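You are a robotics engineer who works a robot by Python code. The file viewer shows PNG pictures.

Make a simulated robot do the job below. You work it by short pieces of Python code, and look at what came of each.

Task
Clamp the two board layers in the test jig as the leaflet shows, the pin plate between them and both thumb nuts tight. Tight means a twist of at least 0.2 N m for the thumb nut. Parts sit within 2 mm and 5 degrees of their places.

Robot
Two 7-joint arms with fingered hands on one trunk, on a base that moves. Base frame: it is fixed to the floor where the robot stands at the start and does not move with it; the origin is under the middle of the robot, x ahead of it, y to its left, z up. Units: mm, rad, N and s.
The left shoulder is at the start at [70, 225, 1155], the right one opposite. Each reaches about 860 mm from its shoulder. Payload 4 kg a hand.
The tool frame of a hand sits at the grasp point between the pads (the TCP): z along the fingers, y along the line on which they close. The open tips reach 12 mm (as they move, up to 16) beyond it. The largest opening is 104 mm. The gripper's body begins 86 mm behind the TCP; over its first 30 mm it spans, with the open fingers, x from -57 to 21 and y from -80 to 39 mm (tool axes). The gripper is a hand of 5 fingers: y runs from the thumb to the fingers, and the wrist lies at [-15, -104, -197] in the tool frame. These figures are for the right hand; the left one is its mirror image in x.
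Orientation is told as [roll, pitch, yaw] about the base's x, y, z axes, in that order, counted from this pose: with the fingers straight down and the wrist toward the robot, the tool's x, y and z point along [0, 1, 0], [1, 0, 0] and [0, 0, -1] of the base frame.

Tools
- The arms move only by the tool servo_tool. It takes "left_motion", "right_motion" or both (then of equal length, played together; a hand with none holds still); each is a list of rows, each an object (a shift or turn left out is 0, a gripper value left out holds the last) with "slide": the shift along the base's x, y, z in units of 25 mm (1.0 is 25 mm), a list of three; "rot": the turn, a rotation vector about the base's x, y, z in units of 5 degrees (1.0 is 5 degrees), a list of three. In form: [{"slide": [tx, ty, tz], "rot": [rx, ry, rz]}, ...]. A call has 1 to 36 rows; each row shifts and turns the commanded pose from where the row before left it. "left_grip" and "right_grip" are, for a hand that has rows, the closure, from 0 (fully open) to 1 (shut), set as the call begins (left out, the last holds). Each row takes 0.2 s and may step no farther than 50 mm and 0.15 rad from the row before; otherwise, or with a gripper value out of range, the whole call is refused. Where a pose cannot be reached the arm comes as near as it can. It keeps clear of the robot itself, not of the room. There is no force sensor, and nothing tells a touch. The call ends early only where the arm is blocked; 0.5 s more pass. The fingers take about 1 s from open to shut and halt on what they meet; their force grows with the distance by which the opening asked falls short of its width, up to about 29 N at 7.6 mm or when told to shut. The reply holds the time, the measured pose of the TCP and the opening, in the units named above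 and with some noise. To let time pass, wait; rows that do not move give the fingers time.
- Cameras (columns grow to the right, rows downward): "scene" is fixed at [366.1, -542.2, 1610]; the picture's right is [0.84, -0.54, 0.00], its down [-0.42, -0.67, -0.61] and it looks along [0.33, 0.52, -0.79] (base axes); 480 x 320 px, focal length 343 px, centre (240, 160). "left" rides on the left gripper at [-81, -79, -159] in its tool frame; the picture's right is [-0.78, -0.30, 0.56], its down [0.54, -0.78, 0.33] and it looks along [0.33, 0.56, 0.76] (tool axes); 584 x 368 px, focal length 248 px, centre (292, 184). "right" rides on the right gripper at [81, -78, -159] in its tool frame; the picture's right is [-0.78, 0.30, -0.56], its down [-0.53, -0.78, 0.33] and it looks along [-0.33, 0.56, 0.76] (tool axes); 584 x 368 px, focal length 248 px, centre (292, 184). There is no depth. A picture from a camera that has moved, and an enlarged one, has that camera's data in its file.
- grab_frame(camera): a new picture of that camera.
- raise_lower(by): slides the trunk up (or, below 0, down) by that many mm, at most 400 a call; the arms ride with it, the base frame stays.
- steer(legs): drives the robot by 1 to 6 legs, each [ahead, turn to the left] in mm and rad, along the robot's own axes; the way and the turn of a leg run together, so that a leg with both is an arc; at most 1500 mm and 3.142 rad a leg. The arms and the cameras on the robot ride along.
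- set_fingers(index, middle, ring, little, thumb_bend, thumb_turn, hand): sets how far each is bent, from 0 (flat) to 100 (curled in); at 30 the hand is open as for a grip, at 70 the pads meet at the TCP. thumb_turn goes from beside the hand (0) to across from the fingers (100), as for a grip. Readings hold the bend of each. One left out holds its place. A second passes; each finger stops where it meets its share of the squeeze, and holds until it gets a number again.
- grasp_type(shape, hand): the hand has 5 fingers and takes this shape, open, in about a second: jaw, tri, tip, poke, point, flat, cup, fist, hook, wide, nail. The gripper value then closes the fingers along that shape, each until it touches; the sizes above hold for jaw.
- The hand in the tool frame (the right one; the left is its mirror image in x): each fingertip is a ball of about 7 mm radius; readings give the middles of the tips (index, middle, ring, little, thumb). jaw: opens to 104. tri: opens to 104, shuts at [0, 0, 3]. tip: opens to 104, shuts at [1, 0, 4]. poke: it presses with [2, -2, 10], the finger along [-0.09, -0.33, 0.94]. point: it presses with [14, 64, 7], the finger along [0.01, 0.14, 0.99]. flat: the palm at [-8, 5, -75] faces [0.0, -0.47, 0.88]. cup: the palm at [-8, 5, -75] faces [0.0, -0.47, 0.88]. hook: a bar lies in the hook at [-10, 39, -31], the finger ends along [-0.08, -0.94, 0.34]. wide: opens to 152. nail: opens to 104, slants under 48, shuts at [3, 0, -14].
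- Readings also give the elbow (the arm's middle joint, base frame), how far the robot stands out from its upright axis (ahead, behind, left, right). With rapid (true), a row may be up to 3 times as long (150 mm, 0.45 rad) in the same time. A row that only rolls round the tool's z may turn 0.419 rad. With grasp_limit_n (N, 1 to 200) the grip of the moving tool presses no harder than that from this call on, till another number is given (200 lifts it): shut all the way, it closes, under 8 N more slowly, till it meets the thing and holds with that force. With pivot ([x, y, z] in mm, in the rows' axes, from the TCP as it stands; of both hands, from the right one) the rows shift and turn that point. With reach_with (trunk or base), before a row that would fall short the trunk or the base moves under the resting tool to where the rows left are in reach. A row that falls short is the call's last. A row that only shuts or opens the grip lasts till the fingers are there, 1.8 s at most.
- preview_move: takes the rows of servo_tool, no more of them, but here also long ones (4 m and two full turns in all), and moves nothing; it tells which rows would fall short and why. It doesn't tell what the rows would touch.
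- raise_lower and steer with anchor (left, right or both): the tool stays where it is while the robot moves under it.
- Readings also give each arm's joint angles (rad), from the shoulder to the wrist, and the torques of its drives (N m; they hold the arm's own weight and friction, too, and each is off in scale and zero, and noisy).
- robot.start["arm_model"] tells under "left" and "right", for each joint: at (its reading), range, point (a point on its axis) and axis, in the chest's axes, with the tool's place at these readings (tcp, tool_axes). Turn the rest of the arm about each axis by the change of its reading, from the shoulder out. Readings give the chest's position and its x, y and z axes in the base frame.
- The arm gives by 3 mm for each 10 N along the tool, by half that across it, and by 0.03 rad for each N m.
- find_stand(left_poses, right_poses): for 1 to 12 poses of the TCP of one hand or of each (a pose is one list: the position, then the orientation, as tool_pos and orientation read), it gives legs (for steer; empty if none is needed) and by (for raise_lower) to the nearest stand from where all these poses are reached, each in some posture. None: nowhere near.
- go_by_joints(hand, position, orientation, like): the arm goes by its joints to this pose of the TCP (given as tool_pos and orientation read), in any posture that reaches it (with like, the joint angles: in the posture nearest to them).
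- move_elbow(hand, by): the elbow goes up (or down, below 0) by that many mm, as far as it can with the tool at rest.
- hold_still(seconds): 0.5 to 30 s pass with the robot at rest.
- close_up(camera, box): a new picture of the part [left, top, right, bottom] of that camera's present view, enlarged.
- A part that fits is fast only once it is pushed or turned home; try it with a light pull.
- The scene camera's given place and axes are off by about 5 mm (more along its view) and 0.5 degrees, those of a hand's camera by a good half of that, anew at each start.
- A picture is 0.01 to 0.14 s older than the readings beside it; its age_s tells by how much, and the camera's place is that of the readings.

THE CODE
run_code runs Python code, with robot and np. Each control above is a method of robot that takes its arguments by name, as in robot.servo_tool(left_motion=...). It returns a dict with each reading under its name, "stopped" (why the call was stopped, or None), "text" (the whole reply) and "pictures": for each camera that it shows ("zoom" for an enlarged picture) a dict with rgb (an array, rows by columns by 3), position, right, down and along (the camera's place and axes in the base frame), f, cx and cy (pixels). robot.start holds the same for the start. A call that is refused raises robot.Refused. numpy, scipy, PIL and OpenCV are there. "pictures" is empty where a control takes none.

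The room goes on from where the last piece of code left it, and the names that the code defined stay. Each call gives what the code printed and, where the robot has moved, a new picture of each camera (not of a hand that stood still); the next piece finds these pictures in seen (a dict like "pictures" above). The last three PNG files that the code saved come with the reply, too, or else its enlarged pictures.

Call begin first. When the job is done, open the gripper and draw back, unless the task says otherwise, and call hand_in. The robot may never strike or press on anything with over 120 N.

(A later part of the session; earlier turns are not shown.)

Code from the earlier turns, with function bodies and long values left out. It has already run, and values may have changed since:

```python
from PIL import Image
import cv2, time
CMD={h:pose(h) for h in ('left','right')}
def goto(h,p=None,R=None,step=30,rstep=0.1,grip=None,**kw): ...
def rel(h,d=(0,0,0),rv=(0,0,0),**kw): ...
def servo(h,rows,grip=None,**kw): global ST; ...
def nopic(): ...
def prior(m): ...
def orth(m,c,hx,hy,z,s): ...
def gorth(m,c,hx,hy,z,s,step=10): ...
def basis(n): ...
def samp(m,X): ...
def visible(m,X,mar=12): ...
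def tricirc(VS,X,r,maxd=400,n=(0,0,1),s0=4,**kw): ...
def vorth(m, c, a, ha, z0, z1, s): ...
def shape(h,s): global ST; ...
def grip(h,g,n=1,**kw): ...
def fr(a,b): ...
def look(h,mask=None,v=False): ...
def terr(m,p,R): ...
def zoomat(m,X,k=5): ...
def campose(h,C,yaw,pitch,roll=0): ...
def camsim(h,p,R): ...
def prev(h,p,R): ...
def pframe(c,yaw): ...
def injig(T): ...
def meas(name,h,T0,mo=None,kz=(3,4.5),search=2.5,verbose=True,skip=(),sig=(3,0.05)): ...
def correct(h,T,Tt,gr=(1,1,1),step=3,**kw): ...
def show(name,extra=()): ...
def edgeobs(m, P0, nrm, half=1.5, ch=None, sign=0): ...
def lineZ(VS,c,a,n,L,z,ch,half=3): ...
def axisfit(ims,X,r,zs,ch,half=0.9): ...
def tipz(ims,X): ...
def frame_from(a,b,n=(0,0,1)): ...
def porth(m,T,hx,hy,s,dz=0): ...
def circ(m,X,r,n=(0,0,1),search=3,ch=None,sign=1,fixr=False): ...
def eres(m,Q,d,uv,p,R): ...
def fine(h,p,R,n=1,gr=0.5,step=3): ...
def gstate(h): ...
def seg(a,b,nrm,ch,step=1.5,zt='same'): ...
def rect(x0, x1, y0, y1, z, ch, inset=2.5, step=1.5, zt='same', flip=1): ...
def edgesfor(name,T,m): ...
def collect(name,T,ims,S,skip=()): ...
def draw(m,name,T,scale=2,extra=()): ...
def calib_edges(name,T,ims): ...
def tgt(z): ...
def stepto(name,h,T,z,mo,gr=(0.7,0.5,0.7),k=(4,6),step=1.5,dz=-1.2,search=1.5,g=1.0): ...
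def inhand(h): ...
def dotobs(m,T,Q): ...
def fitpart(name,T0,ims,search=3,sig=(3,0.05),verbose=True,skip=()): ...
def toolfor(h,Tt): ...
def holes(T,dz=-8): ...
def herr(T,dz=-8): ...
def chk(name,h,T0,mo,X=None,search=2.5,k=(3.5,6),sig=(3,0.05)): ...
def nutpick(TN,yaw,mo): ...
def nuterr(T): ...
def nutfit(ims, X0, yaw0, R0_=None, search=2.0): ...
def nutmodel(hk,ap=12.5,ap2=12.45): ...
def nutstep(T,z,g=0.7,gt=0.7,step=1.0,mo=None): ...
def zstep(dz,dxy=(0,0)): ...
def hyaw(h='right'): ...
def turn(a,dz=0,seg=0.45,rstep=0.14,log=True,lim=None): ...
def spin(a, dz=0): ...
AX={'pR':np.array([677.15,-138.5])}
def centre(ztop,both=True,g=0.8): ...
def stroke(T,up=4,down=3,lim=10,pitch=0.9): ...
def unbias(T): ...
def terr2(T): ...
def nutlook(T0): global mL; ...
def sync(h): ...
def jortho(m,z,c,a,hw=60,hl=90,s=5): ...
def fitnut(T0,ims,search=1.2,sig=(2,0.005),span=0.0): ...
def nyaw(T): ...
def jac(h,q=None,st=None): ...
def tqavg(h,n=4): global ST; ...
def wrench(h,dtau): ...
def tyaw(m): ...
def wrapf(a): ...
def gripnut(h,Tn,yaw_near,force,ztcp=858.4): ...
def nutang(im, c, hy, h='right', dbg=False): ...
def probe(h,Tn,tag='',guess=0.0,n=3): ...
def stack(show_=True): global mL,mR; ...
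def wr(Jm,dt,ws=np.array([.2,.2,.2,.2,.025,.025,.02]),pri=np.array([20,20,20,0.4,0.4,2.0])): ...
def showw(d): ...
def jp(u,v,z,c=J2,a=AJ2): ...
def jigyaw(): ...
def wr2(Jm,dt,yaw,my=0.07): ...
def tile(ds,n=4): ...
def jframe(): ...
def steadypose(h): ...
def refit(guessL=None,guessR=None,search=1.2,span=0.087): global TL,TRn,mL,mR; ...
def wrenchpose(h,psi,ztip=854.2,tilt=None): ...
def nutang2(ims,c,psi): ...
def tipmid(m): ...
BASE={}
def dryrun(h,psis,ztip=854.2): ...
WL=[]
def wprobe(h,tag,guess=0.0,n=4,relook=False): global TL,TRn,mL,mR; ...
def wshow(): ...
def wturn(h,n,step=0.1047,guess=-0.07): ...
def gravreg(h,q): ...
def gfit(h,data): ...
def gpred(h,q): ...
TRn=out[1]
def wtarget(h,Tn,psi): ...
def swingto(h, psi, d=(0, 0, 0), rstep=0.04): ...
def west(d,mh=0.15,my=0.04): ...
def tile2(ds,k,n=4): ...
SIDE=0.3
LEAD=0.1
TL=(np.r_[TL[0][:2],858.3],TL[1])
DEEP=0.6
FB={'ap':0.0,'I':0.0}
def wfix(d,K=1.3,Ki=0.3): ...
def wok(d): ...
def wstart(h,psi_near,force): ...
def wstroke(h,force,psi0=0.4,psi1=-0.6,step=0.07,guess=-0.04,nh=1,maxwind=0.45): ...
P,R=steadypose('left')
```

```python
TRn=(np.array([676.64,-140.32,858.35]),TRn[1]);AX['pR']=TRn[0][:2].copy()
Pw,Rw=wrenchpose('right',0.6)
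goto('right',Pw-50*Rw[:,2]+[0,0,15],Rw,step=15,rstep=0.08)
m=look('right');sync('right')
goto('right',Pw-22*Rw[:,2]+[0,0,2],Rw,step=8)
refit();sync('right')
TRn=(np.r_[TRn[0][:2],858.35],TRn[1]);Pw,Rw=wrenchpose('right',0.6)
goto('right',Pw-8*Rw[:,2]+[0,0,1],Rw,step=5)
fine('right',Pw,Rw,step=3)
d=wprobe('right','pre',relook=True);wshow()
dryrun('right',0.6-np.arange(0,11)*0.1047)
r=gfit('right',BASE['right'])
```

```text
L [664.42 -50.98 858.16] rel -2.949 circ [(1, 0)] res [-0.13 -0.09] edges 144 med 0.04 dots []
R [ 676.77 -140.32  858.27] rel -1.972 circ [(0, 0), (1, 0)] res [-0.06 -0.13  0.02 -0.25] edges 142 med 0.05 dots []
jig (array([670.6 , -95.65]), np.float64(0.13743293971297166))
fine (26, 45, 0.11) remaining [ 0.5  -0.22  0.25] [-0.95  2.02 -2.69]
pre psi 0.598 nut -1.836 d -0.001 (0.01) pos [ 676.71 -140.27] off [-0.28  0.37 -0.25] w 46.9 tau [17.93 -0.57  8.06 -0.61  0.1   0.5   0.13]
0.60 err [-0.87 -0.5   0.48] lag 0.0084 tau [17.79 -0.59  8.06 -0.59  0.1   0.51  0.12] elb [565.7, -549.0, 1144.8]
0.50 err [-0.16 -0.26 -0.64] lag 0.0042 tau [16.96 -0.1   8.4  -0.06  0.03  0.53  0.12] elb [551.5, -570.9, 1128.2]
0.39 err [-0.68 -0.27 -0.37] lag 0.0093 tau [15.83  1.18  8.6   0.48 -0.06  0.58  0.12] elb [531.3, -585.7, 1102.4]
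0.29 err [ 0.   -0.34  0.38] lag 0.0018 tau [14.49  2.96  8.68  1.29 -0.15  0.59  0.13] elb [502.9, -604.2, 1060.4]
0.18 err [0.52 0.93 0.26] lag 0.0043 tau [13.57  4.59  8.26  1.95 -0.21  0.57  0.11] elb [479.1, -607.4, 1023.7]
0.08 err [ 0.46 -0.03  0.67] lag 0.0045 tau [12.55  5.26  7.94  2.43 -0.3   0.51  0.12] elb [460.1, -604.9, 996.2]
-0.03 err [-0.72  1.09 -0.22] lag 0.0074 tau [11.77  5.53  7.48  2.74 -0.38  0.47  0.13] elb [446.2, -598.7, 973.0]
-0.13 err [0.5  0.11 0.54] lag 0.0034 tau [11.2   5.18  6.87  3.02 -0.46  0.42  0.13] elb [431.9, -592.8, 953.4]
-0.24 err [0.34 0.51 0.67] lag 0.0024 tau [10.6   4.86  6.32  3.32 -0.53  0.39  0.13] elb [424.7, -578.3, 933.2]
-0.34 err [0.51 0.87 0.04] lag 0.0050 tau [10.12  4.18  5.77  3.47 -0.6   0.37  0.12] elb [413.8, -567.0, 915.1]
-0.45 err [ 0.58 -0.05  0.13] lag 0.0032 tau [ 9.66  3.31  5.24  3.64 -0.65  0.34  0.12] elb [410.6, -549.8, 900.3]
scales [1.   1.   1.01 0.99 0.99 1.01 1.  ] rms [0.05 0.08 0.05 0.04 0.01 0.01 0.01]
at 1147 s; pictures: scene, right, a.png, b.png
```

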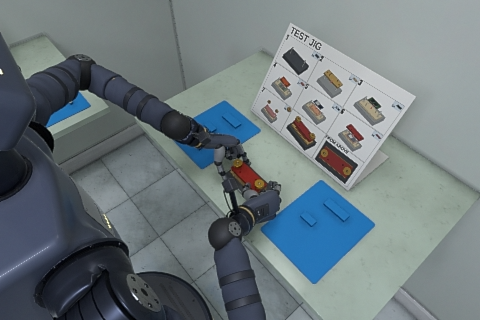

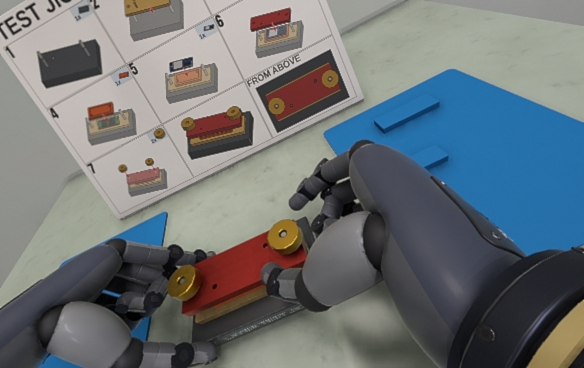

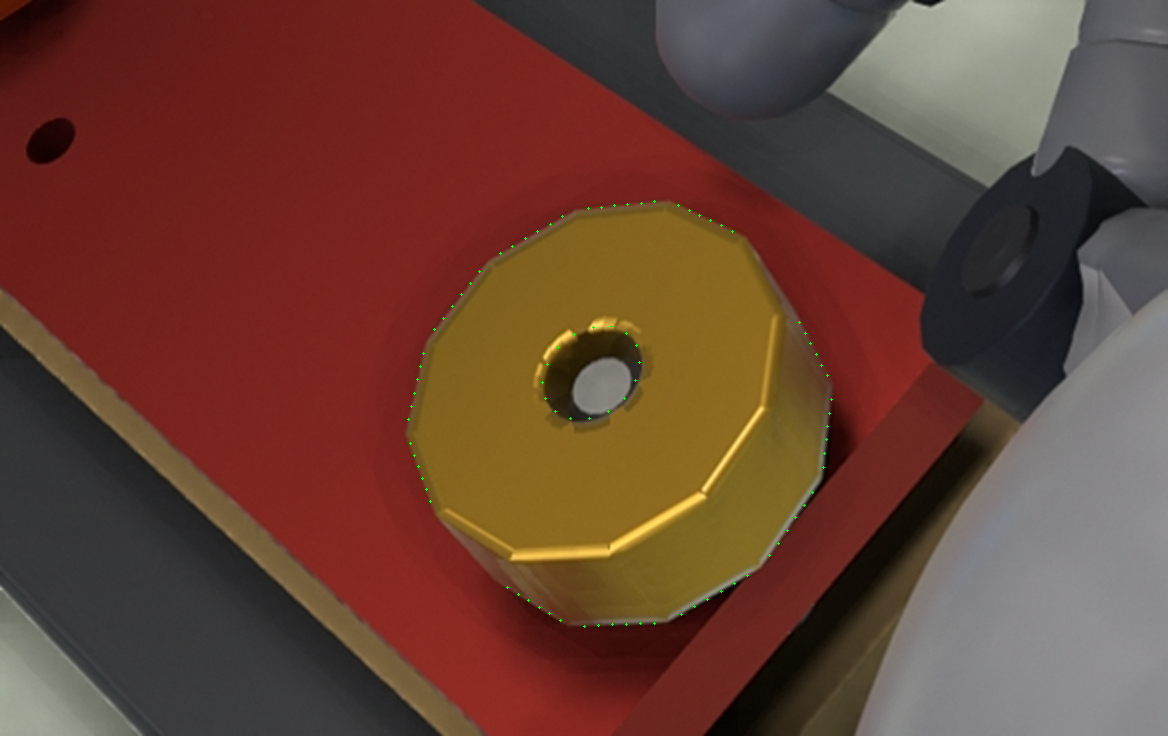

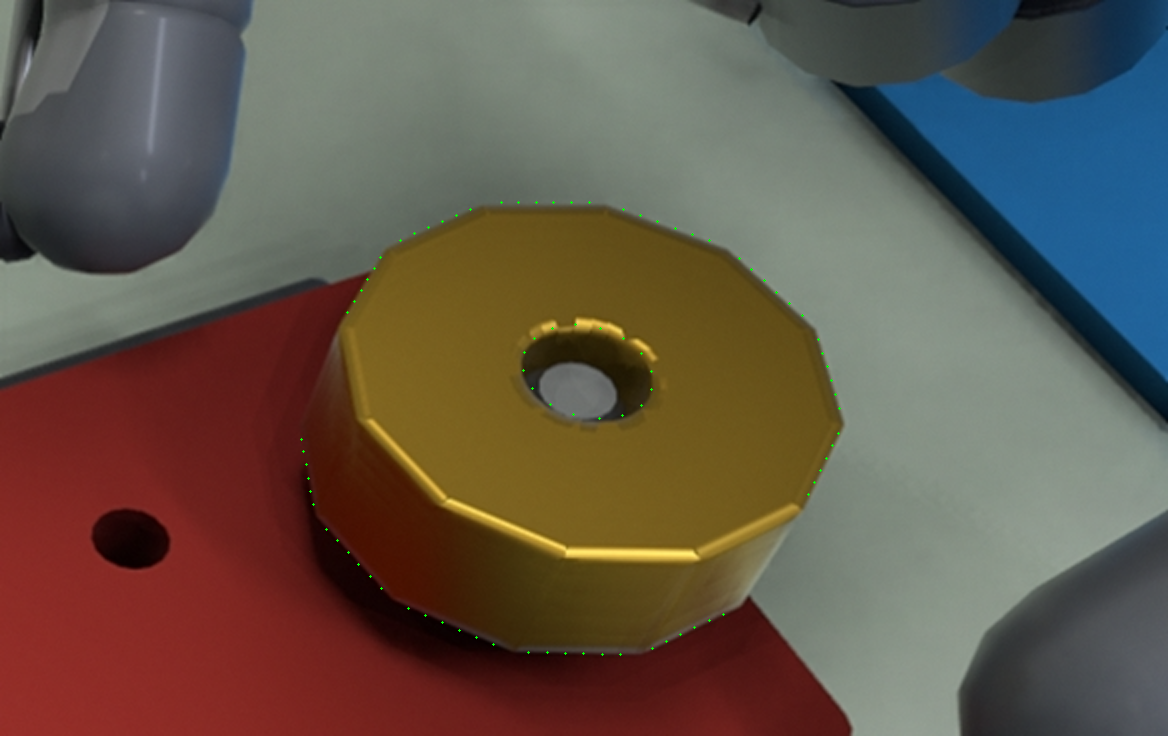

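```python
LEAD=-0.05
wstroke('right',24,psi0=0.65,psi1=-0.45,step=0.1,nh=2,maxwind=0.42)
```

```text
open psi 0.732 nut -1.836 d 0.000 (0.01) pos [ 676.73 -140.21] off [ 0.49  0.35 -0.23] w 46.9 tau [18.86 -0.68  7.99 -0.93  0.23  0.41  0.12]
light psi 0.732 nut -1.833 d 0.004 (0.01) pos [ 676.78 -140.25] off [ 0.58  0.7  -0.17] w 21.1 tau [18.93 -0.13  7.87 -1.08  0.19  0.45  0.12]
shut psi 0.702 nut -1.828 d 0.005 (0.02) pos [ 677.01 -140.37] off [-0.67  4.48  5.69] w 16.5 tau [13.92  2.29  2.2  -3.54 -0.42 -1.3  -0.27]
halt
rel psi 0.702 nut -1.833 d -0.005 (0.01) pos [ 676.97 -140.26] off [-0.28  0.72 -0.02] w 47.9 tau [18.58 -0.74  7.95 -0.88  0.19  0.42  0.12]
scales [1.   1.   1.01 0.99 0.99 1.01 1.  ] rms [0.06 0.08 0.05 0.06 0.   0.01 0.01]
open nut -1.84 windup 0.00 [-0.08  0.21 -0.03 -0.01 -0.03 -0.04] sd 0.12 res 0.9
light nut -1.83 windup 0.00 [-1.14 -0.73  0.44 -0.01 -0.02 -0.06] sd 0.12 res 0.9
shut nut -1.83 windup 0.03 [-6.61 -3.76 -8.72  0.1  -0.87 -1.44] sd 0.13 res 9.1
rel nut -1.83 windup 0.03 [ 0.08  0.12 -0.13 -0.01  0.02  0.02] sd 0.12 res 0.7
at 1164 s; pictures: scene, right, a.png, b.png
```

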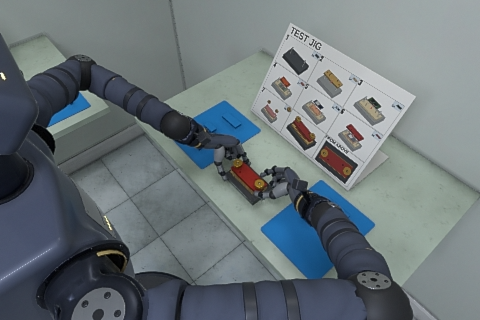

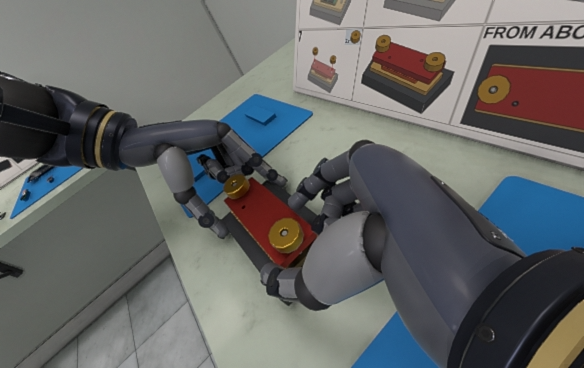

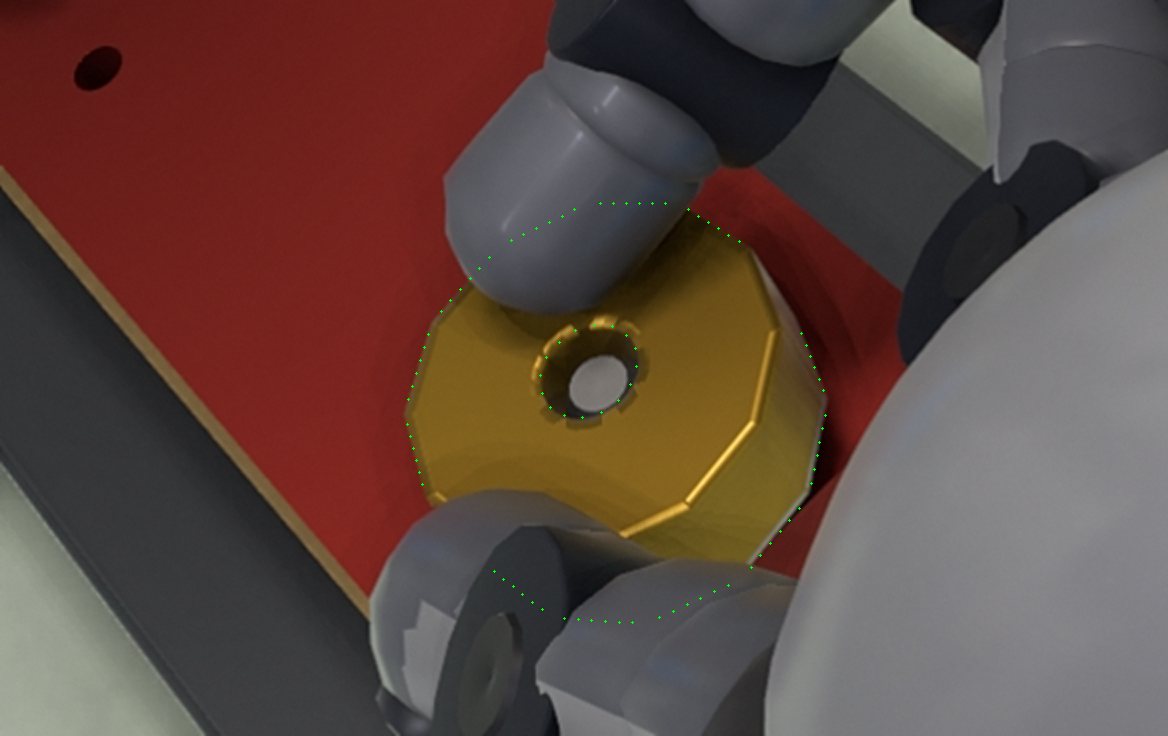

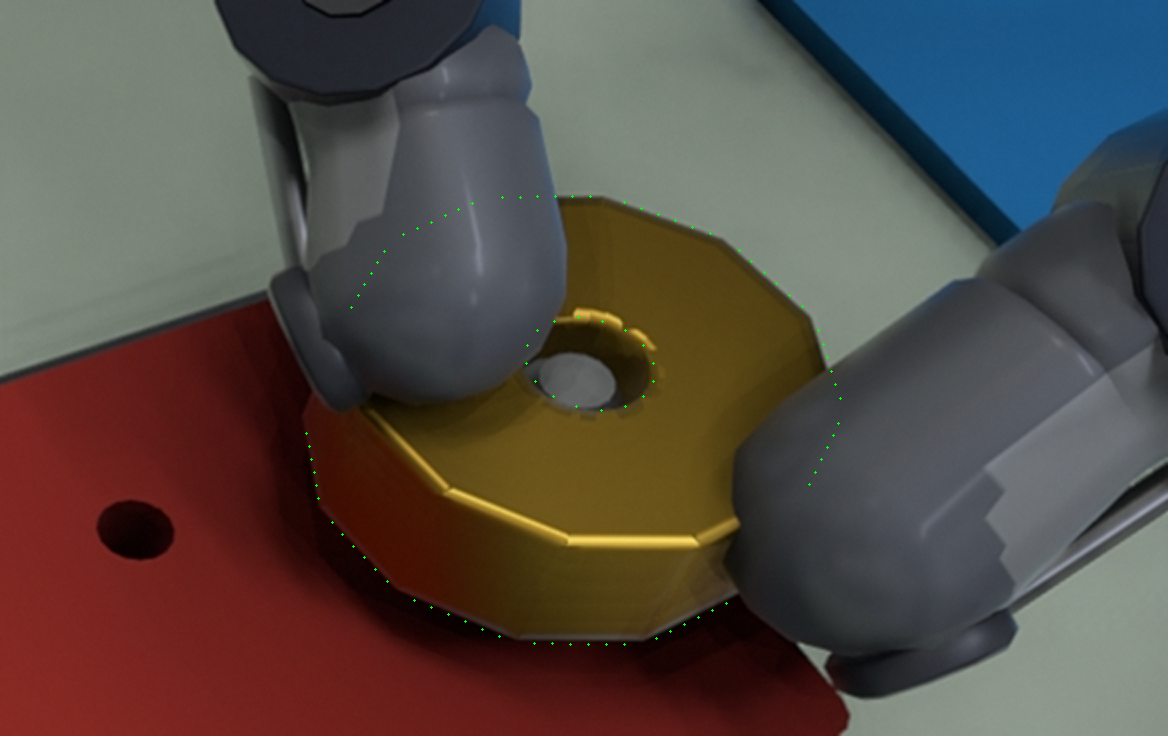

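```python
ZT=852.8;DEEP=0.3
def wtarget(h,Tn,psi):
    s=1 if h=='left' else -1
    return np.r_[Tn[0][:2]+SIDE*np.array([np.cos(psi),np.sin(psi)])-s*DEEP*np.array([-np.sin(psi),np.cos(psi)]),ZT]
def wok(d):
    s=1 if d['h']=='left' else -1
    ok=np.linalg.norm(d['eh'][:2]-[SIDE,-s*DEEP])<3.3 and d['w']>12 and abs(d['eh'][2]+854.2-ZT)<2.2
    if not ok: print('halt')
    return ok
n1=len(WL)
wstroke('right',22,psi0=0.3,psi1=-0.48,step=0.1,nh=2,maxwind=0.42)
Image.fromarray(tile2([WL[n1-3]]+WL[n1+1:n1+4],1)).save('c.png')
```

```text
open psi 0.212 nut -1.833 d -0.000 (0.01) pos [ 677.04 -140.31] off [ 0.39 -0.28 -1.16] w 47.9 tau [13.99  3.6   8.53  1.6  -0.21  0.51  0.13]
light psi 0.212 nut -1.828 d 0.005 (0.01) pos [ 677.03 -140.31] off [ 0.19 -0.16 -1.03] w 21.9 tau [14.86  3.52  8.9   1.36 -0.19  0.53  0.12]
shut psi 0.182 nut -1.836 d -0.009 (0.08) pos [ 677.66 -139.05] off [ 0.24 -4.81 -0.6 ] w 20.2 tau [12.84 -0.27  8.26  3.06 -0.18  0.92  0.17]
halt
rel psi 0.182 nut -1.823 d 0.014 (0.01) pos [ 677.88 -137.82] off [-0.96 -1.63 -0.93] w 47.5 tau [13.76  4.21  8.46  1.77 -0.23  0.5   0.12]
scales [1.   1.   1.01 0.99 0.99 1.01 1.  ] rms [0.06 0.09 0.05 0.06 0.   0.01 0.01]
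open nut -1.83 windup 0.00 [ 0.47  0.35 -0.2  -0.    0.02  0.03] sd 0.19 res 0.1
light nut -1.83 windup 0.01 [ 2.47  0.27  0.2  -0.02  0.2   0.39] sd 0.19 res 2.1
shut nut -1.84 windup 0.03 [ 2.7  10.21 -3.31  0.   -0.2  -0.36] sd 0.18 res 2.0
rel nut -1.82 windup 0.04 [-0.05 -0.34  0.14 -0.    0.02  0.03] sd 0.18 res 0.3
at 1178 s; pictures: scene, right, a.png, b.png, c.png
```

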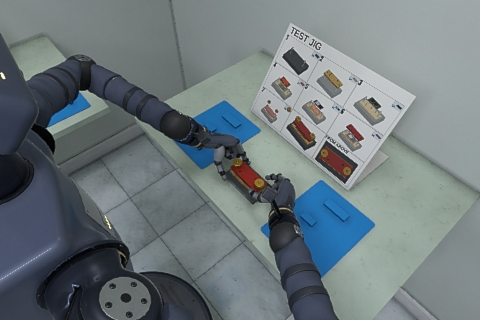

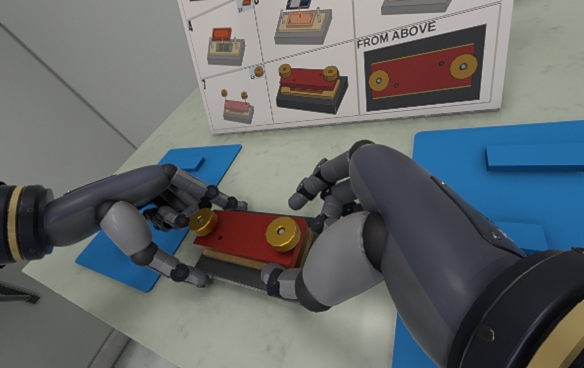

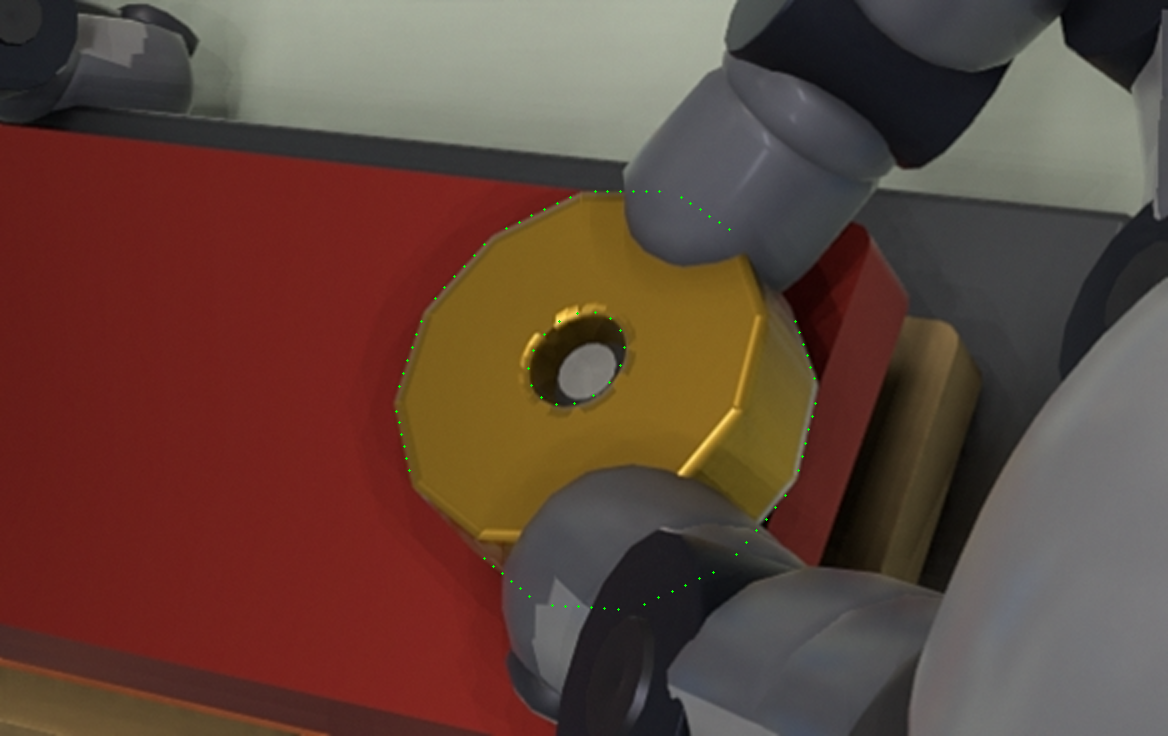

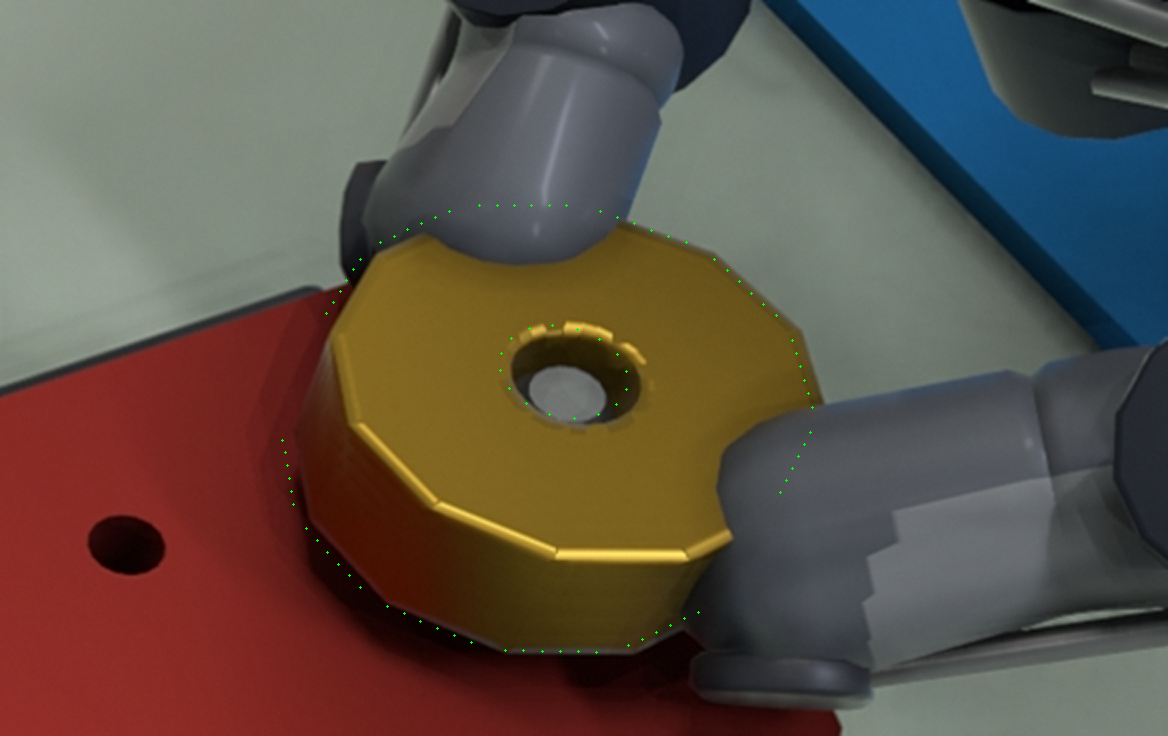

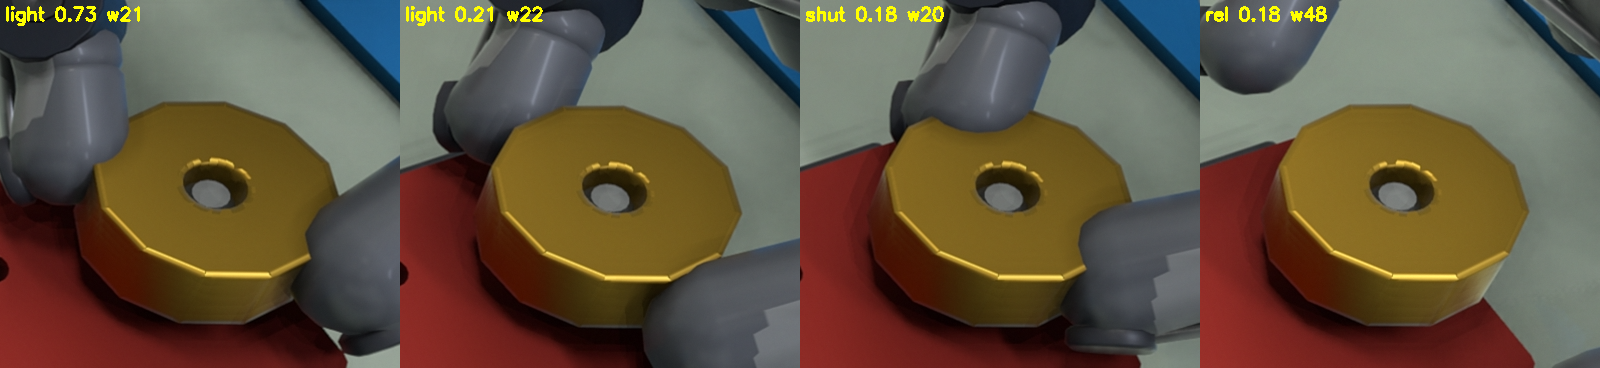

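```python
refit((TL[0]+[0.3,2.5,0],TL[1]),None,search=2);gstate('left')
TRn=(np.r_[TRn[0][:2],858.35],TRn[1]);TL=(np.r_[TL[0][:2],858.25],TL[1])
DEEP=0.8
def wstart(h,psi_near,force):
    Tn=TL if h=='left' else TRn;psi=psi_near+wrapf(nyaw(Tn)+LEAD-psi_near)
    swingto(h,psi+0.1,rstep=0.06);swingto(h,psi+0.06)
    for dp,g in ((0.03,0.9),(0.0,0.6)):
        m=look(h);e=wtarget(h,Tn,hyaw(h))-tipmid(m);swingto(h,psi+dp,g*e)
    d=wprobe(h,'open',relook=True);FB['ap']=0;FB['I']=0
    grip(h,1.0,grasp_limit_n=10);servo(h,[{'slide':[0,0,0]}]*1);d=wprobe(h,'light',n=0)
    for f in list(np.arange(13,force,3.0))+[force]:
        if not wok(d): return False
        swingto(h,hyaw(h)-0.01,wfix(d))
        grip(h,1.0,n=1,grasp_limit_n=float(f));d=wprobe(h,'f%d'%f,n=0)
    return wok(d)
wstroke('right',22,psi0=0.3,psi1=-0.48,step=0.08,nh=2,maxwind=0.42)
```

```text
L [664.6  -48.68 858.28] rel -2.946 circ [(1, 0)] res [-0.15 -0.13] edges 144 med 0.04 dots []
R [ 677.95 -137.87  858.32] rel -1.967 circ [(0, 0), (1, 0)] res [-0.03 -0.17  0.03 -0.26] edges 140 med 0.04 dots []
jig (array([671.28, -93.28]), np.float64(0.14851827642488136))
w 80.7 idx [-0.2 43.1  6.5] mid [  7.8  -1.7 -58. ] th [  2.2 -42.2   2.9] [38.0, 100.0, 100.0, 100.0, 46.0, 100.0] tq [9.97, 1.34, 7.61, 3.23, -0.52, 0.71, 0.02]
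open psi 0.226 nut -1.823 d -0.005 (0.02) pos [ 677.95 -137.78] off [ 0.94  0.37 -1.54] w 47.5 tau [14.09  3.63  8.61  1.57 -0.19  0.54  0.13]
light psi 0.226 nut -1.818 d 0.005 (0.17) pos [ 678.68 -135.88] off [ 1.3  -6.06 -1.21] w 22.3 tau [11.76 -2.9   6.95  3.92 -0.14  1.07  0.12]
halt
rel psi 0.226 nut -1.813 d 0.005 (0.02) pos [ 678.67 -135.88] off [-0.19 -1.61 -1.54] w 45.2 tau [14.27  3.58  8.52  1.61 -0.18  0.55  0.12]
scales [1.   1.   1.01 0.99 0.99 1.01 1.  ] rms [0.06 0.09 0.05 0.06 0.   0.01 0.01]
open nut -1.82 windup 0.00 [-0.24 -0.18  0.1   0.01 -0.02 -0.04] sd 0.21 res 0.4
light nut -1.82 windup 0.01 [ 2.   14.54 -6.14  0.02 -0.3  -0.48] sd 0.21 res 2.0
rel nut -1.81 windup 0.01 [ 0.11 -0.23  0.07 -0.01  0.06  0.1 ] sd 0.21 res 0.6
at 1189 s; pictures: scene, a.png, b.png
```

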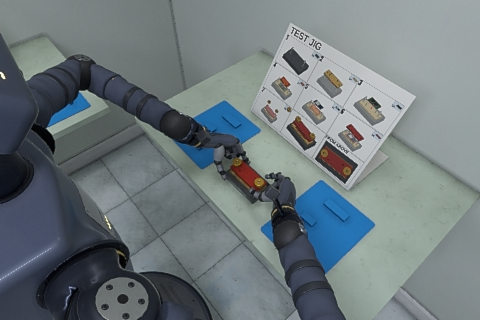

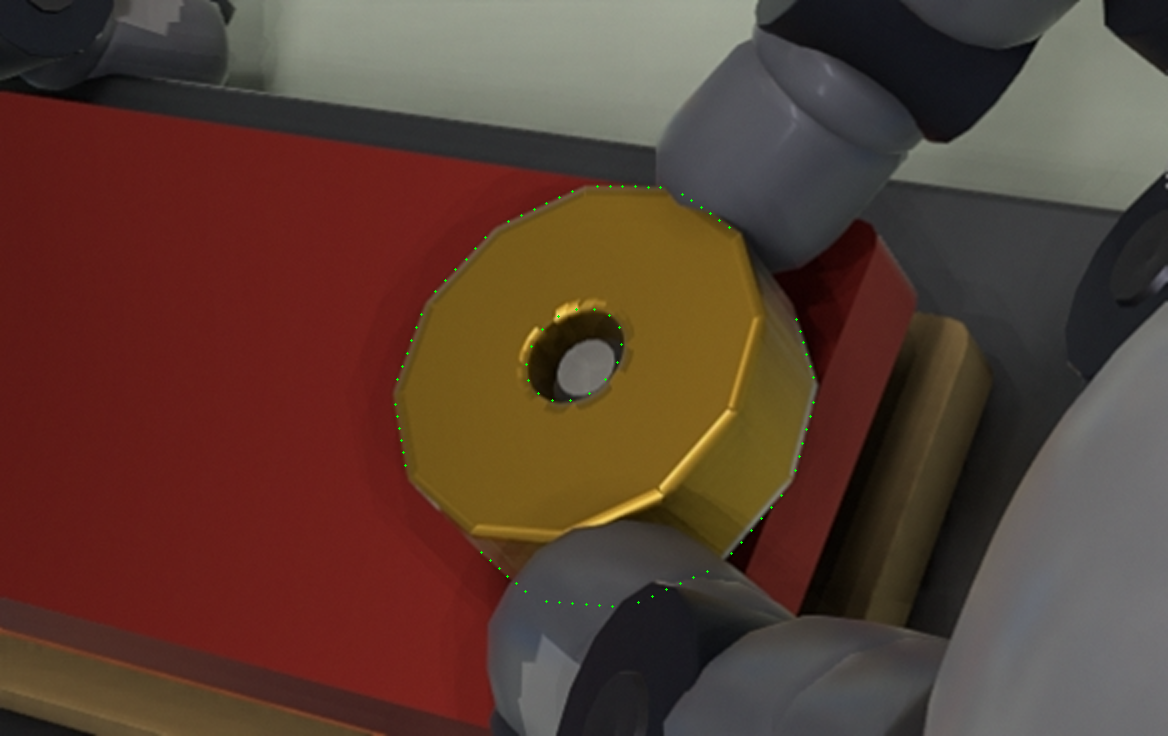

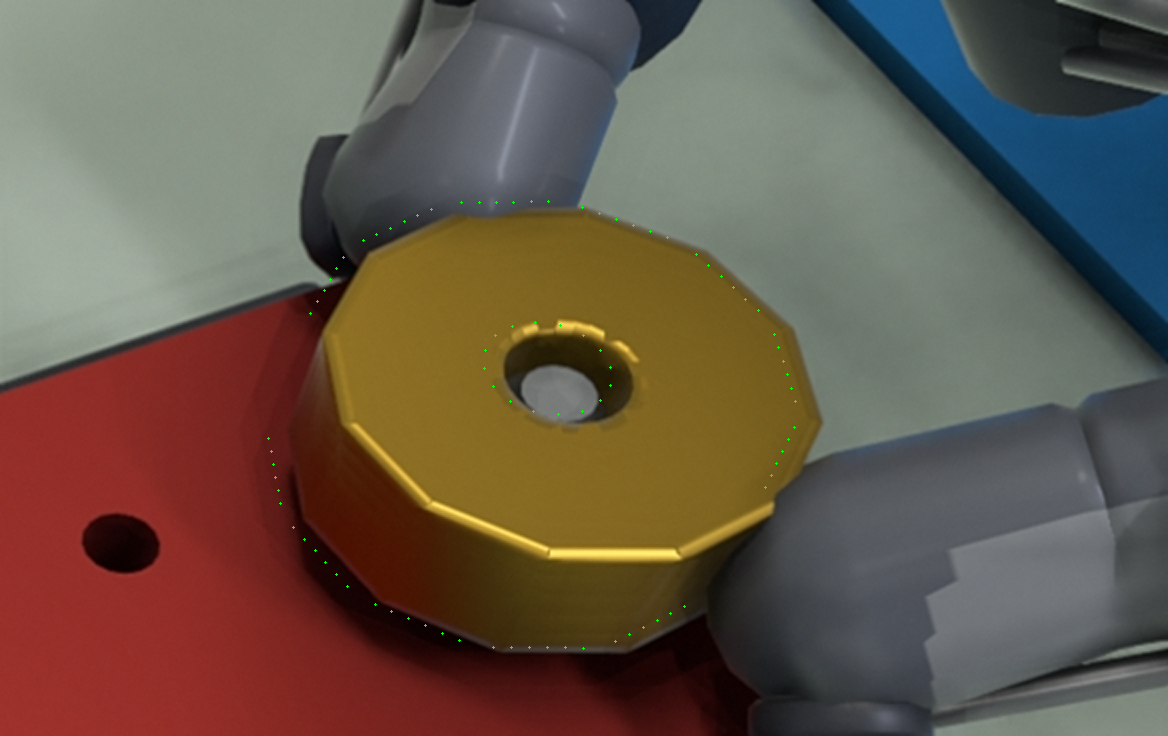

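```python
for i,d in enumerate(WL):
    if d['tag'] in('open','light','shut'): print(i,d['h'],d['tag'],'psi %.2f rel %.2f'%(d['ty'],wrapf(d['ny']-d['ty'])),d['eh'],'w %.1f'%d['w'],d['tips'][[0,4]].ravel())
def tile3(ds,k,n=4):
    ims=[]
    for d in ds:
        im=np.asarray(d['ims'][k]['rgb']).astype(np.uint8)[0:368,92:492].copy()
        if d['h']=='left': im=im[:,::-1].copy()
        cv2.putText(im,'%s %s %.2f w%.0f'%(d['h'],d['tag'],d['cy'],d['w']),(5,20),0,0.6,(255,255,0),2);ims.append(im)
    while len(ims)%n: ims.append(0*ims[0])
    return np.vstack([np.hstack(ims[i:i+n]) for i in range(0,len(ims),n)])
sel=[d for d in WL if d['tag']=='light']
Image.fromarray(tile3(sel,0)).save('a.png');Image.fromarray(tile3(sel,1)).save('b.png')
```

```text
0 left open psi 0.65 rel 0.01 [-0.41 -0.12 -0.32] w 47.5 [ -0.1  30.    4.3   0.  -30.7   3.6]
1 left shut psi 0.65 rel 0.02 [-0.16  0.58 -0.62] w 21.6 [ -1.2  17.5   3.6  -0.6 -17.1   1.6]
13 left open psi 0.52 rel 0.01 [0.31 0.21 0.35] w 47.3 [ -0.9  29.4   3.7   0.3 -31.    2.9]
14 left shut psi 0.52 rel 0.00 [0.13 0.02 0.17] w 17.8 [ -1.2  16.4   3.4  -1.8 -17.6   2. ]
21 left open psi 0.75 rel 0.00 [-0.48 -0.22 -0.25] w 47.5 [ -0.1  29.9   4.    0.1 -32.5   1.9]
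22 left shut psi 0.76 rel -0.03 [1.37 3.51 0.56] w 16.0 [-1.9 13.5  2.8  2.5 -9.5  0.2]
25 left open psi 0.79 rel -0.00 [ 0.72 -1.05 -0.7 ] w 48.2 [ -0.7  30.9   4.3  -0.2 -31.9   2.7]
26 left light psi 0.79 rel 0.00 [ 0.6  -1.66 -0.55] w 24.0 [ -0.1  16.5   3.1   0.2 -19.7   3.2]
27 left shut psi 0.79 rel 0.02 [ 0.06 -3.23 -1.21] w 18.8 [ -0.1  14.9   2.6  -1.5 -17.7   3. ]
30 left open psi 0.31 rel -0.10 [ 0.49 -0.44  0.06] w 47.5 [ -0.4  30.6   3.7  -0.3 -32.5   3.2]
31 left light psi 0.31 rel -0.10 [ 0.78 -0.58  0.02] w 18.5 [  0.2  14.    4.1  -0.1 -18.4   3.1]
32 left shut psi 0.29 rel -0.08 [ 0.27 -0.22 -0.01] w 14.9 [ -1.6  15.6   4.2  -0.4 -18.    2.6]
40 left open psi 0.14 rel -0.10 [ 0.38 -0.33 -0.95] w 46.9 [  0.   31.5   3.7   0.8 -32.4   2.9]
41 left light psi 0.15 rel -0.11 [ 0.45 -0.18 -0.62] w 17.8 [ -0.3  16.3   4.9  -1.4 -19.2   3.8]
42 left shut psi 0.11 rel -0.08 [ 0.25  0.52 -0.86] w 16.0 [ -0.3  16.3   4.9  -0.5 -18.5   3.3]
45 left open psi 0.67 rel -0.11 [ 0.62 -1.26 -0.25] w 47.1 [  0.   31.    3.9  -0.3 -32.8   3.5]
46 left light psi 0.67 rel -0.10 [ 0.93 -1.6  -0.81] w 20.6 [ -1.3  15.4   4.5   0.3 -18.5   2.1]
47 left shut psi 0.64 rel -0.07 [ 0.76 -1.06 -0.53] w 18.3 [ -1.3  15.4   4.5   0.2 -18.3   1.7]
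59 left open psi 0.31 rel -0.10 [ 0.45 -0.48 -0.12] w 47.4 [  0.4  30.1   3.7  -0.5 -32.    3.6]
60 left light psi 0.31 rel -0.10 [ 0.47 -0.61 -0.41] w 20.3 [ -2.5  15.9   3.4   0.  -17.9   2.9]
61 left shut psi 0.28 rel -0.07 [-0.23 -0.83  0.21] w 17.4 [ -0.9  16.2   4.2  -0.2 -18.2   2.4]
72 right open psi 0.74 rel 0.05 [ 0.49  0.35 -0.23] w 46.9 [ -0.2  29.9   3.8   0.3 -32.    2.4]
73 right light psi 0.74 rel 0.05 [ 0.58  0.7  -0.17] w 21.1 [  0.3  14.6   4.    0.5 -17.8   1.8]
74 right shut psi 0.71 rel 0.08 [-0.67  4.48  5.69] w 16.5 [  2.1   9.2   1.4  -3.7 -15.9   1.8]
76 right open psi 0.22 rel 0.05 [ 0.39 -0.28 -1.16] w 47.9 [  0.1  29.6   4.1   0.5 -32.1   3.3]
77 right light psi 0.22 rel 0.05 [ 0.19 -0.16 -1.03] w 21.9 [  0.1  17.5   4.   -0.1 -18.6   3.4]
78 right shut psi 0.19 rel 0.07 [ 0.24 -4.81 -0.6 ] w 20.2 [  0.8  12.8   2.7  -1.1 -14.5   2.6]
80 right open psi 0.24 rel 0.04 [ 0.94  0.37 -1.54] w 47.5 [ -0.3  30.7   4.    0.3 -31.6   3.1]
81 right light psi 0.23 rel 0.05 [ 1.3  -6.06 -1.21] w 22.3 [  0.6  15.4   4.2  -0.4 -19.6   2.6]
at 1189 s; pictures: a.png, b.png
```

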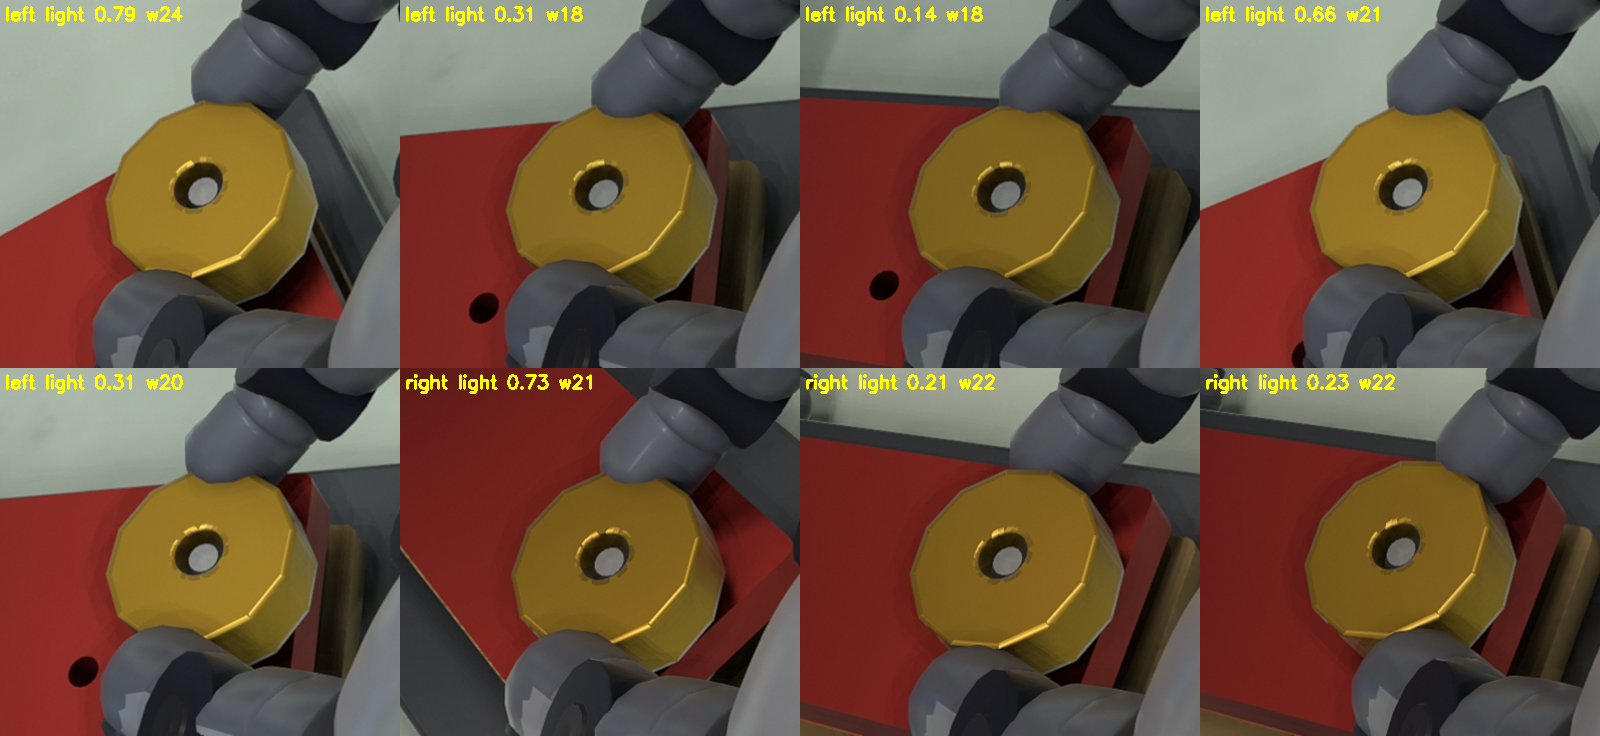

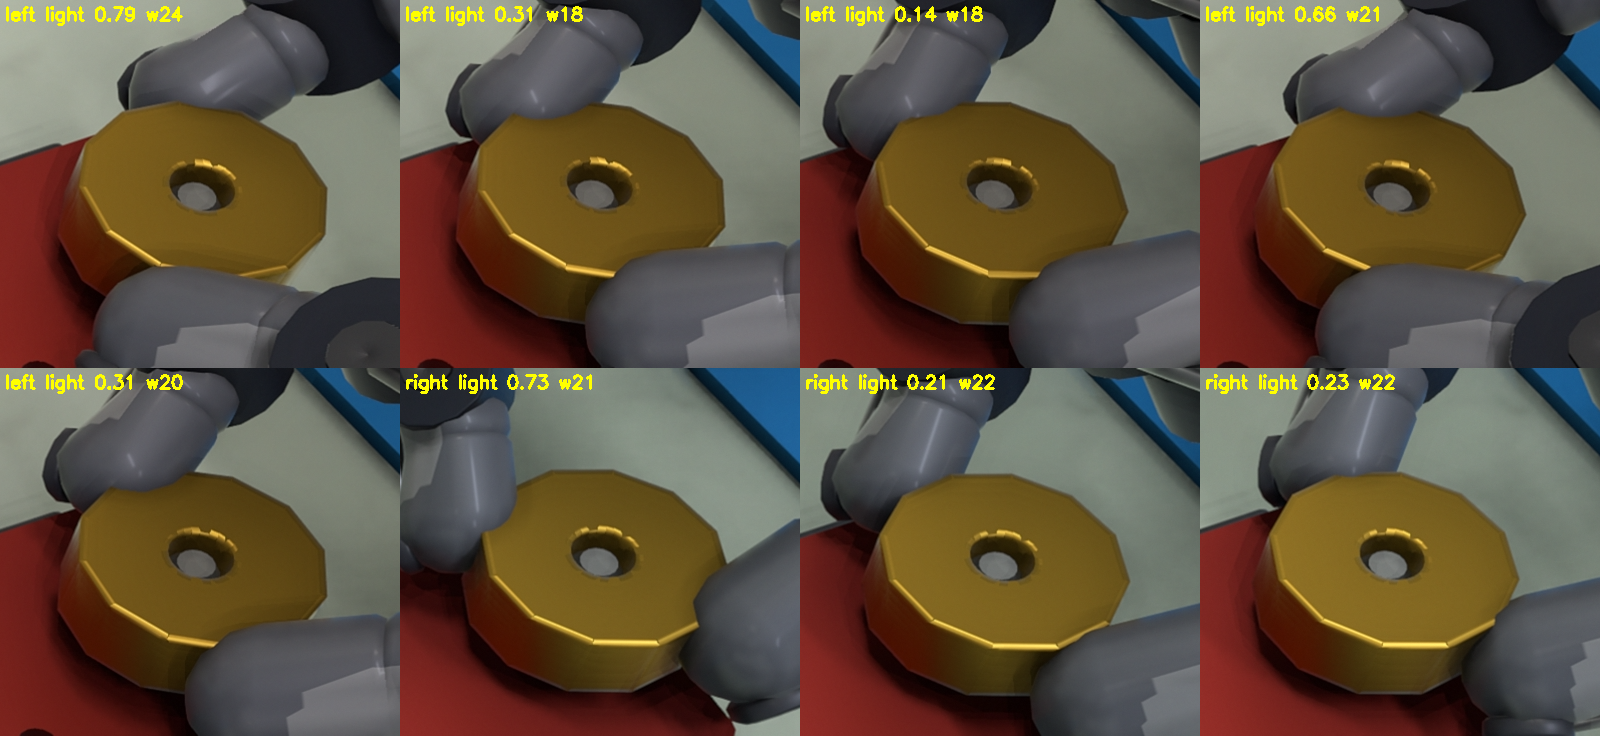

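```python
refit((TL[0]+[0.3,2.0,0],TL[1]),None,search=2);gstate('left')
TRn=(np.r_[TRn[0][:2],858.35],TRn[1]);TL=(np.r_[TL[0][:2],858.25],TL[1])
DEEP=0.8;ZT=853.6;LEAD=0.05
def wstart(h,psi_near,force):
    Tn=TL if h=='left' else TRn;psi=psi_near+wrapf(nyaw(Tn)+LEAD-psi_near)
    swingto(h,psi+0.1,rstep=0.06);swingto(h,psi+0.06)
    for dp,g in ((0.03,0.9),(0.015,0.6),(0.0,0.5)):
        m=look(h);e=wtarget(h,Tn,hyaw(h))-tipmid(m);swingto(h,psi+dp,g*e)
    d=wprobe(h,'open',relook=True);FB['ap']=0;FB['I']=0
    grip(h,1.0,grasp_limit_n=6);servo(h,[{'slide':[0,0,0]}]*3);d=wprobe(h,'light',n=0)
    for f in list(np.arange(9,force,3.0))+[force]:
        if not wok(d): return False
        swingto(h,hyaw(h)-0.005,wfix(d))
        grip(h,1.0,n=1,grasp_limit_n=float(f));d=wprobe(h,'f%d'%f,n=0)
    return wok(d)
wstroke('right',21,psi0=0.3,psi1=-0.48,step=0.08,nh=2,maxwind=0.42)
```

```text
L [664.89 -46.86 858.3 ] rel -2.946 circ [(1, 0)] res [-0.16 -0.15] edges 143 med 0.04 dots []
R [ 678.72 -135.96  858.32] rel -1.967 circ [(0, 0), (1, 0)] res [-0.02 -0.17  0.02 -0.27] edges 141 med 0.04 dots []
jig (array([671.8 , -91.41]), np.float64(0.15388359003363172))
w 80.6 idx [ 1.1 42.9  5.8] mid [  7.8  -1.7 -58. ] th [  2.2 -42.2   2.9] [38.0, 100.0, 100.0, 100.0, 46.0, 100.0] tq [9.35, 0.36, 7.35, 3.81, -0.45, 1.04, 0.01]
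open psi 0.331 nut -1.813 d 0.001 (0.02) pos [ 678.71 -135.91] off [ 0.27  0.44 -0.33] w 45.5 tau [15.23  2.08  8.8   0.95 -0.12  0.56  0.12]
light psi 0.331 nut -1.813 d 0.000 (0.02) pos [ 678.73 -135.95] off [ 0.49  0.65 -0.63] w 20.7 tau [14.99  2.15  8.63  1.2  -0.11  0.67  0.13]
f9 psi 0.326 nut -1.813 d 0.000 (0.02) pos [ 678.69 -135.91] off [ 0.45  0.97 -0.95] w 19.9 tau [14.88  2.38  7.74  1.31 -0.17  0.51  0.05]
f12 psi 0.321 nut -1.813 d 0.000 (0.02) pos [ 678.69 -135.92] off [ 0.12  0.72 -0.8 ] w 20.0 tau [14.64  2.94  8.54  0.93 -0.11  0.47  0.13]
f15 psi 0.316 nut -1.818 d -0.005 (0.02) pos [ 678.76 -135.96] off [ 0.59  0.57 -0.95] w 19.1 tau [16.27  2.64  8.97  0.93 -0.05  0.69  0.21]
f18 psi 0.311 nut -1.818 d 0.000 (0.02) pos [ 678.78 -135.96] off [ 0.63  1.24 -0.81] w 18.9 tau [14.82  2.07  8.47  1.03 -0.13  0.64  0.15]
f21 psi 0.306 nut -1.823 d -0.005 (0.02) pos [ 678.74 -135.97] off [ 0.36  0.91 -0.63] w 17.9 tau [15.09  3.39  7.89  0.73 -0.12  0.47  0.14]
t0 psi 0.226 nut -1.828 d -0.005 (0.01) pos [ 678.7  -135.94] off [ 0.26  2.14 -0.73] w 17.7 tau [13.86  5.89  8.94  0.72 -0.23  0.21  0.18]
t1 psi 0.146 nut -1.828 d -0.000 (0.01) pos [ 678.5  -136.15] off [ 0.48  2.78 -0.9 ] w 17.7 tau [12.97  9.02  8.56  0.6  -0.31 -0.11  0.11]
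t2 psi 0.066 nut -1.823 d 0.005 (0.22) pos [ 678.22 -137.02] off [ 0.63  0.16 -0.85] w 17.0 tau [12.78  8.35  8.96  1.18 -0.42  0.07  0.13]
t3 psi -0.014 nut -1.823 d 0.000 (0.16) pos [ 678.25 -137.02] off [ 0.96  1.38 -0.51] w 17.4 tau [12.63  4.89  7.48  2.45 -0.38  0.48  0.08]
t4 psi -0.094 nut -1.828 d -0.005 (0.19) pos [ 678.23 -137.02] off [ 0.76  0.72 -0.25] w 17.5 tau [11.17  6.66  7.4   2.15 -0.51  0.1   0.08]
t5 psi -0.174 nut -1.833 d -0.005 (0.14) pos [ 678.22 -136.98] off [ 0.61  0.78 -0.22] w 17.5 tau [10.09  5.5   5.55  2.49 -0.38  0.2   0.06]
slipping
rel psi -0.174 nut -1.833 d -0.000 (0.01) pos [ 678.18 -136.99] off [ 0.42  1.34 -1.11] w 46.5 tau [11.28  5.02  6.85  2.99 -0.51  0.39  0.12]
scales [1.   1.   1.   0.99 0.99 1.01 1.  ] rms [0.06 0.09 0.05 0.06 0.   0.01 0.01]
open nut -1.81 windup 0.00 [-0.39 -0.16  0.08  0.   -0.06 -0.09] sd 0.35 res 0.5
light nut -1.81 windup -0.00 [-1.31 -0.7   0.48  0.01  0.03  0.04] sd 0.35 res 1.1
f9 nut -1.81 windup 0.01 [-1.71 -1.25 -0.34 -0.01  0.1   0.19] sd 0.35 res 1.9
f12 nut -1.81 windup 0.01 [-2.12 -1.56  0.25  0.01 -0.1  -0.24] sd 0.35 res 1.7
f15 nut -1.82 windup 0.01 [ 0.39 -1.7   1.74 -0.01  0.25  0.3 ] sd 0.34 res 2.6
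f18 nut -1.82 windup 0.01 [ 0.48 -0.25 -0.14  0.02  0.24  0.39] sd 0.33 res 1.8
f21 nut -1.82 windup 0.01 [-1.   -3.42  0.59  0.01  0.37  0.54] sd 0.33 res 2.2
t0 nut -1.83 windup 0.09 [-2.13 -4.24  1.08  0.03 -0.15 -0.41] sd 0.21 res 2.5
t1 nut -1.83 windup 0.17 [ -3.23 -10.09   2.18   0.03   0.09   0.09] sd 0.16 res 2.0
t2 nut -1.82 windup 0.26 [-0.61 -7.75  2.29  0.03  0.16  0.29] sd 0.13 res 2.4
t3 nut -1.82 windup 0.34 [ 1.24  1.01 -0.52 -0.01  0.07  0.19] sd 0.12 res 1.8
t4 nut -1.83 windup 0.41 [-0.18 -3.23  0.02  0.03  0.01  0.09] sd 0.11 res 2.2
t5 nut -1.83 windup 0.48 [-1.27 -0.28 -2.01  0.04 -0.12 -0.16] sd 0.11 res 3.0
rel nut -1.83 windup 0.48 [-0.04 -0.06 -0.02  0.   -0.    0.01] sd 0.11 res 0.2
at 1216 s; pictures: scene, right, a.png, b.png
```

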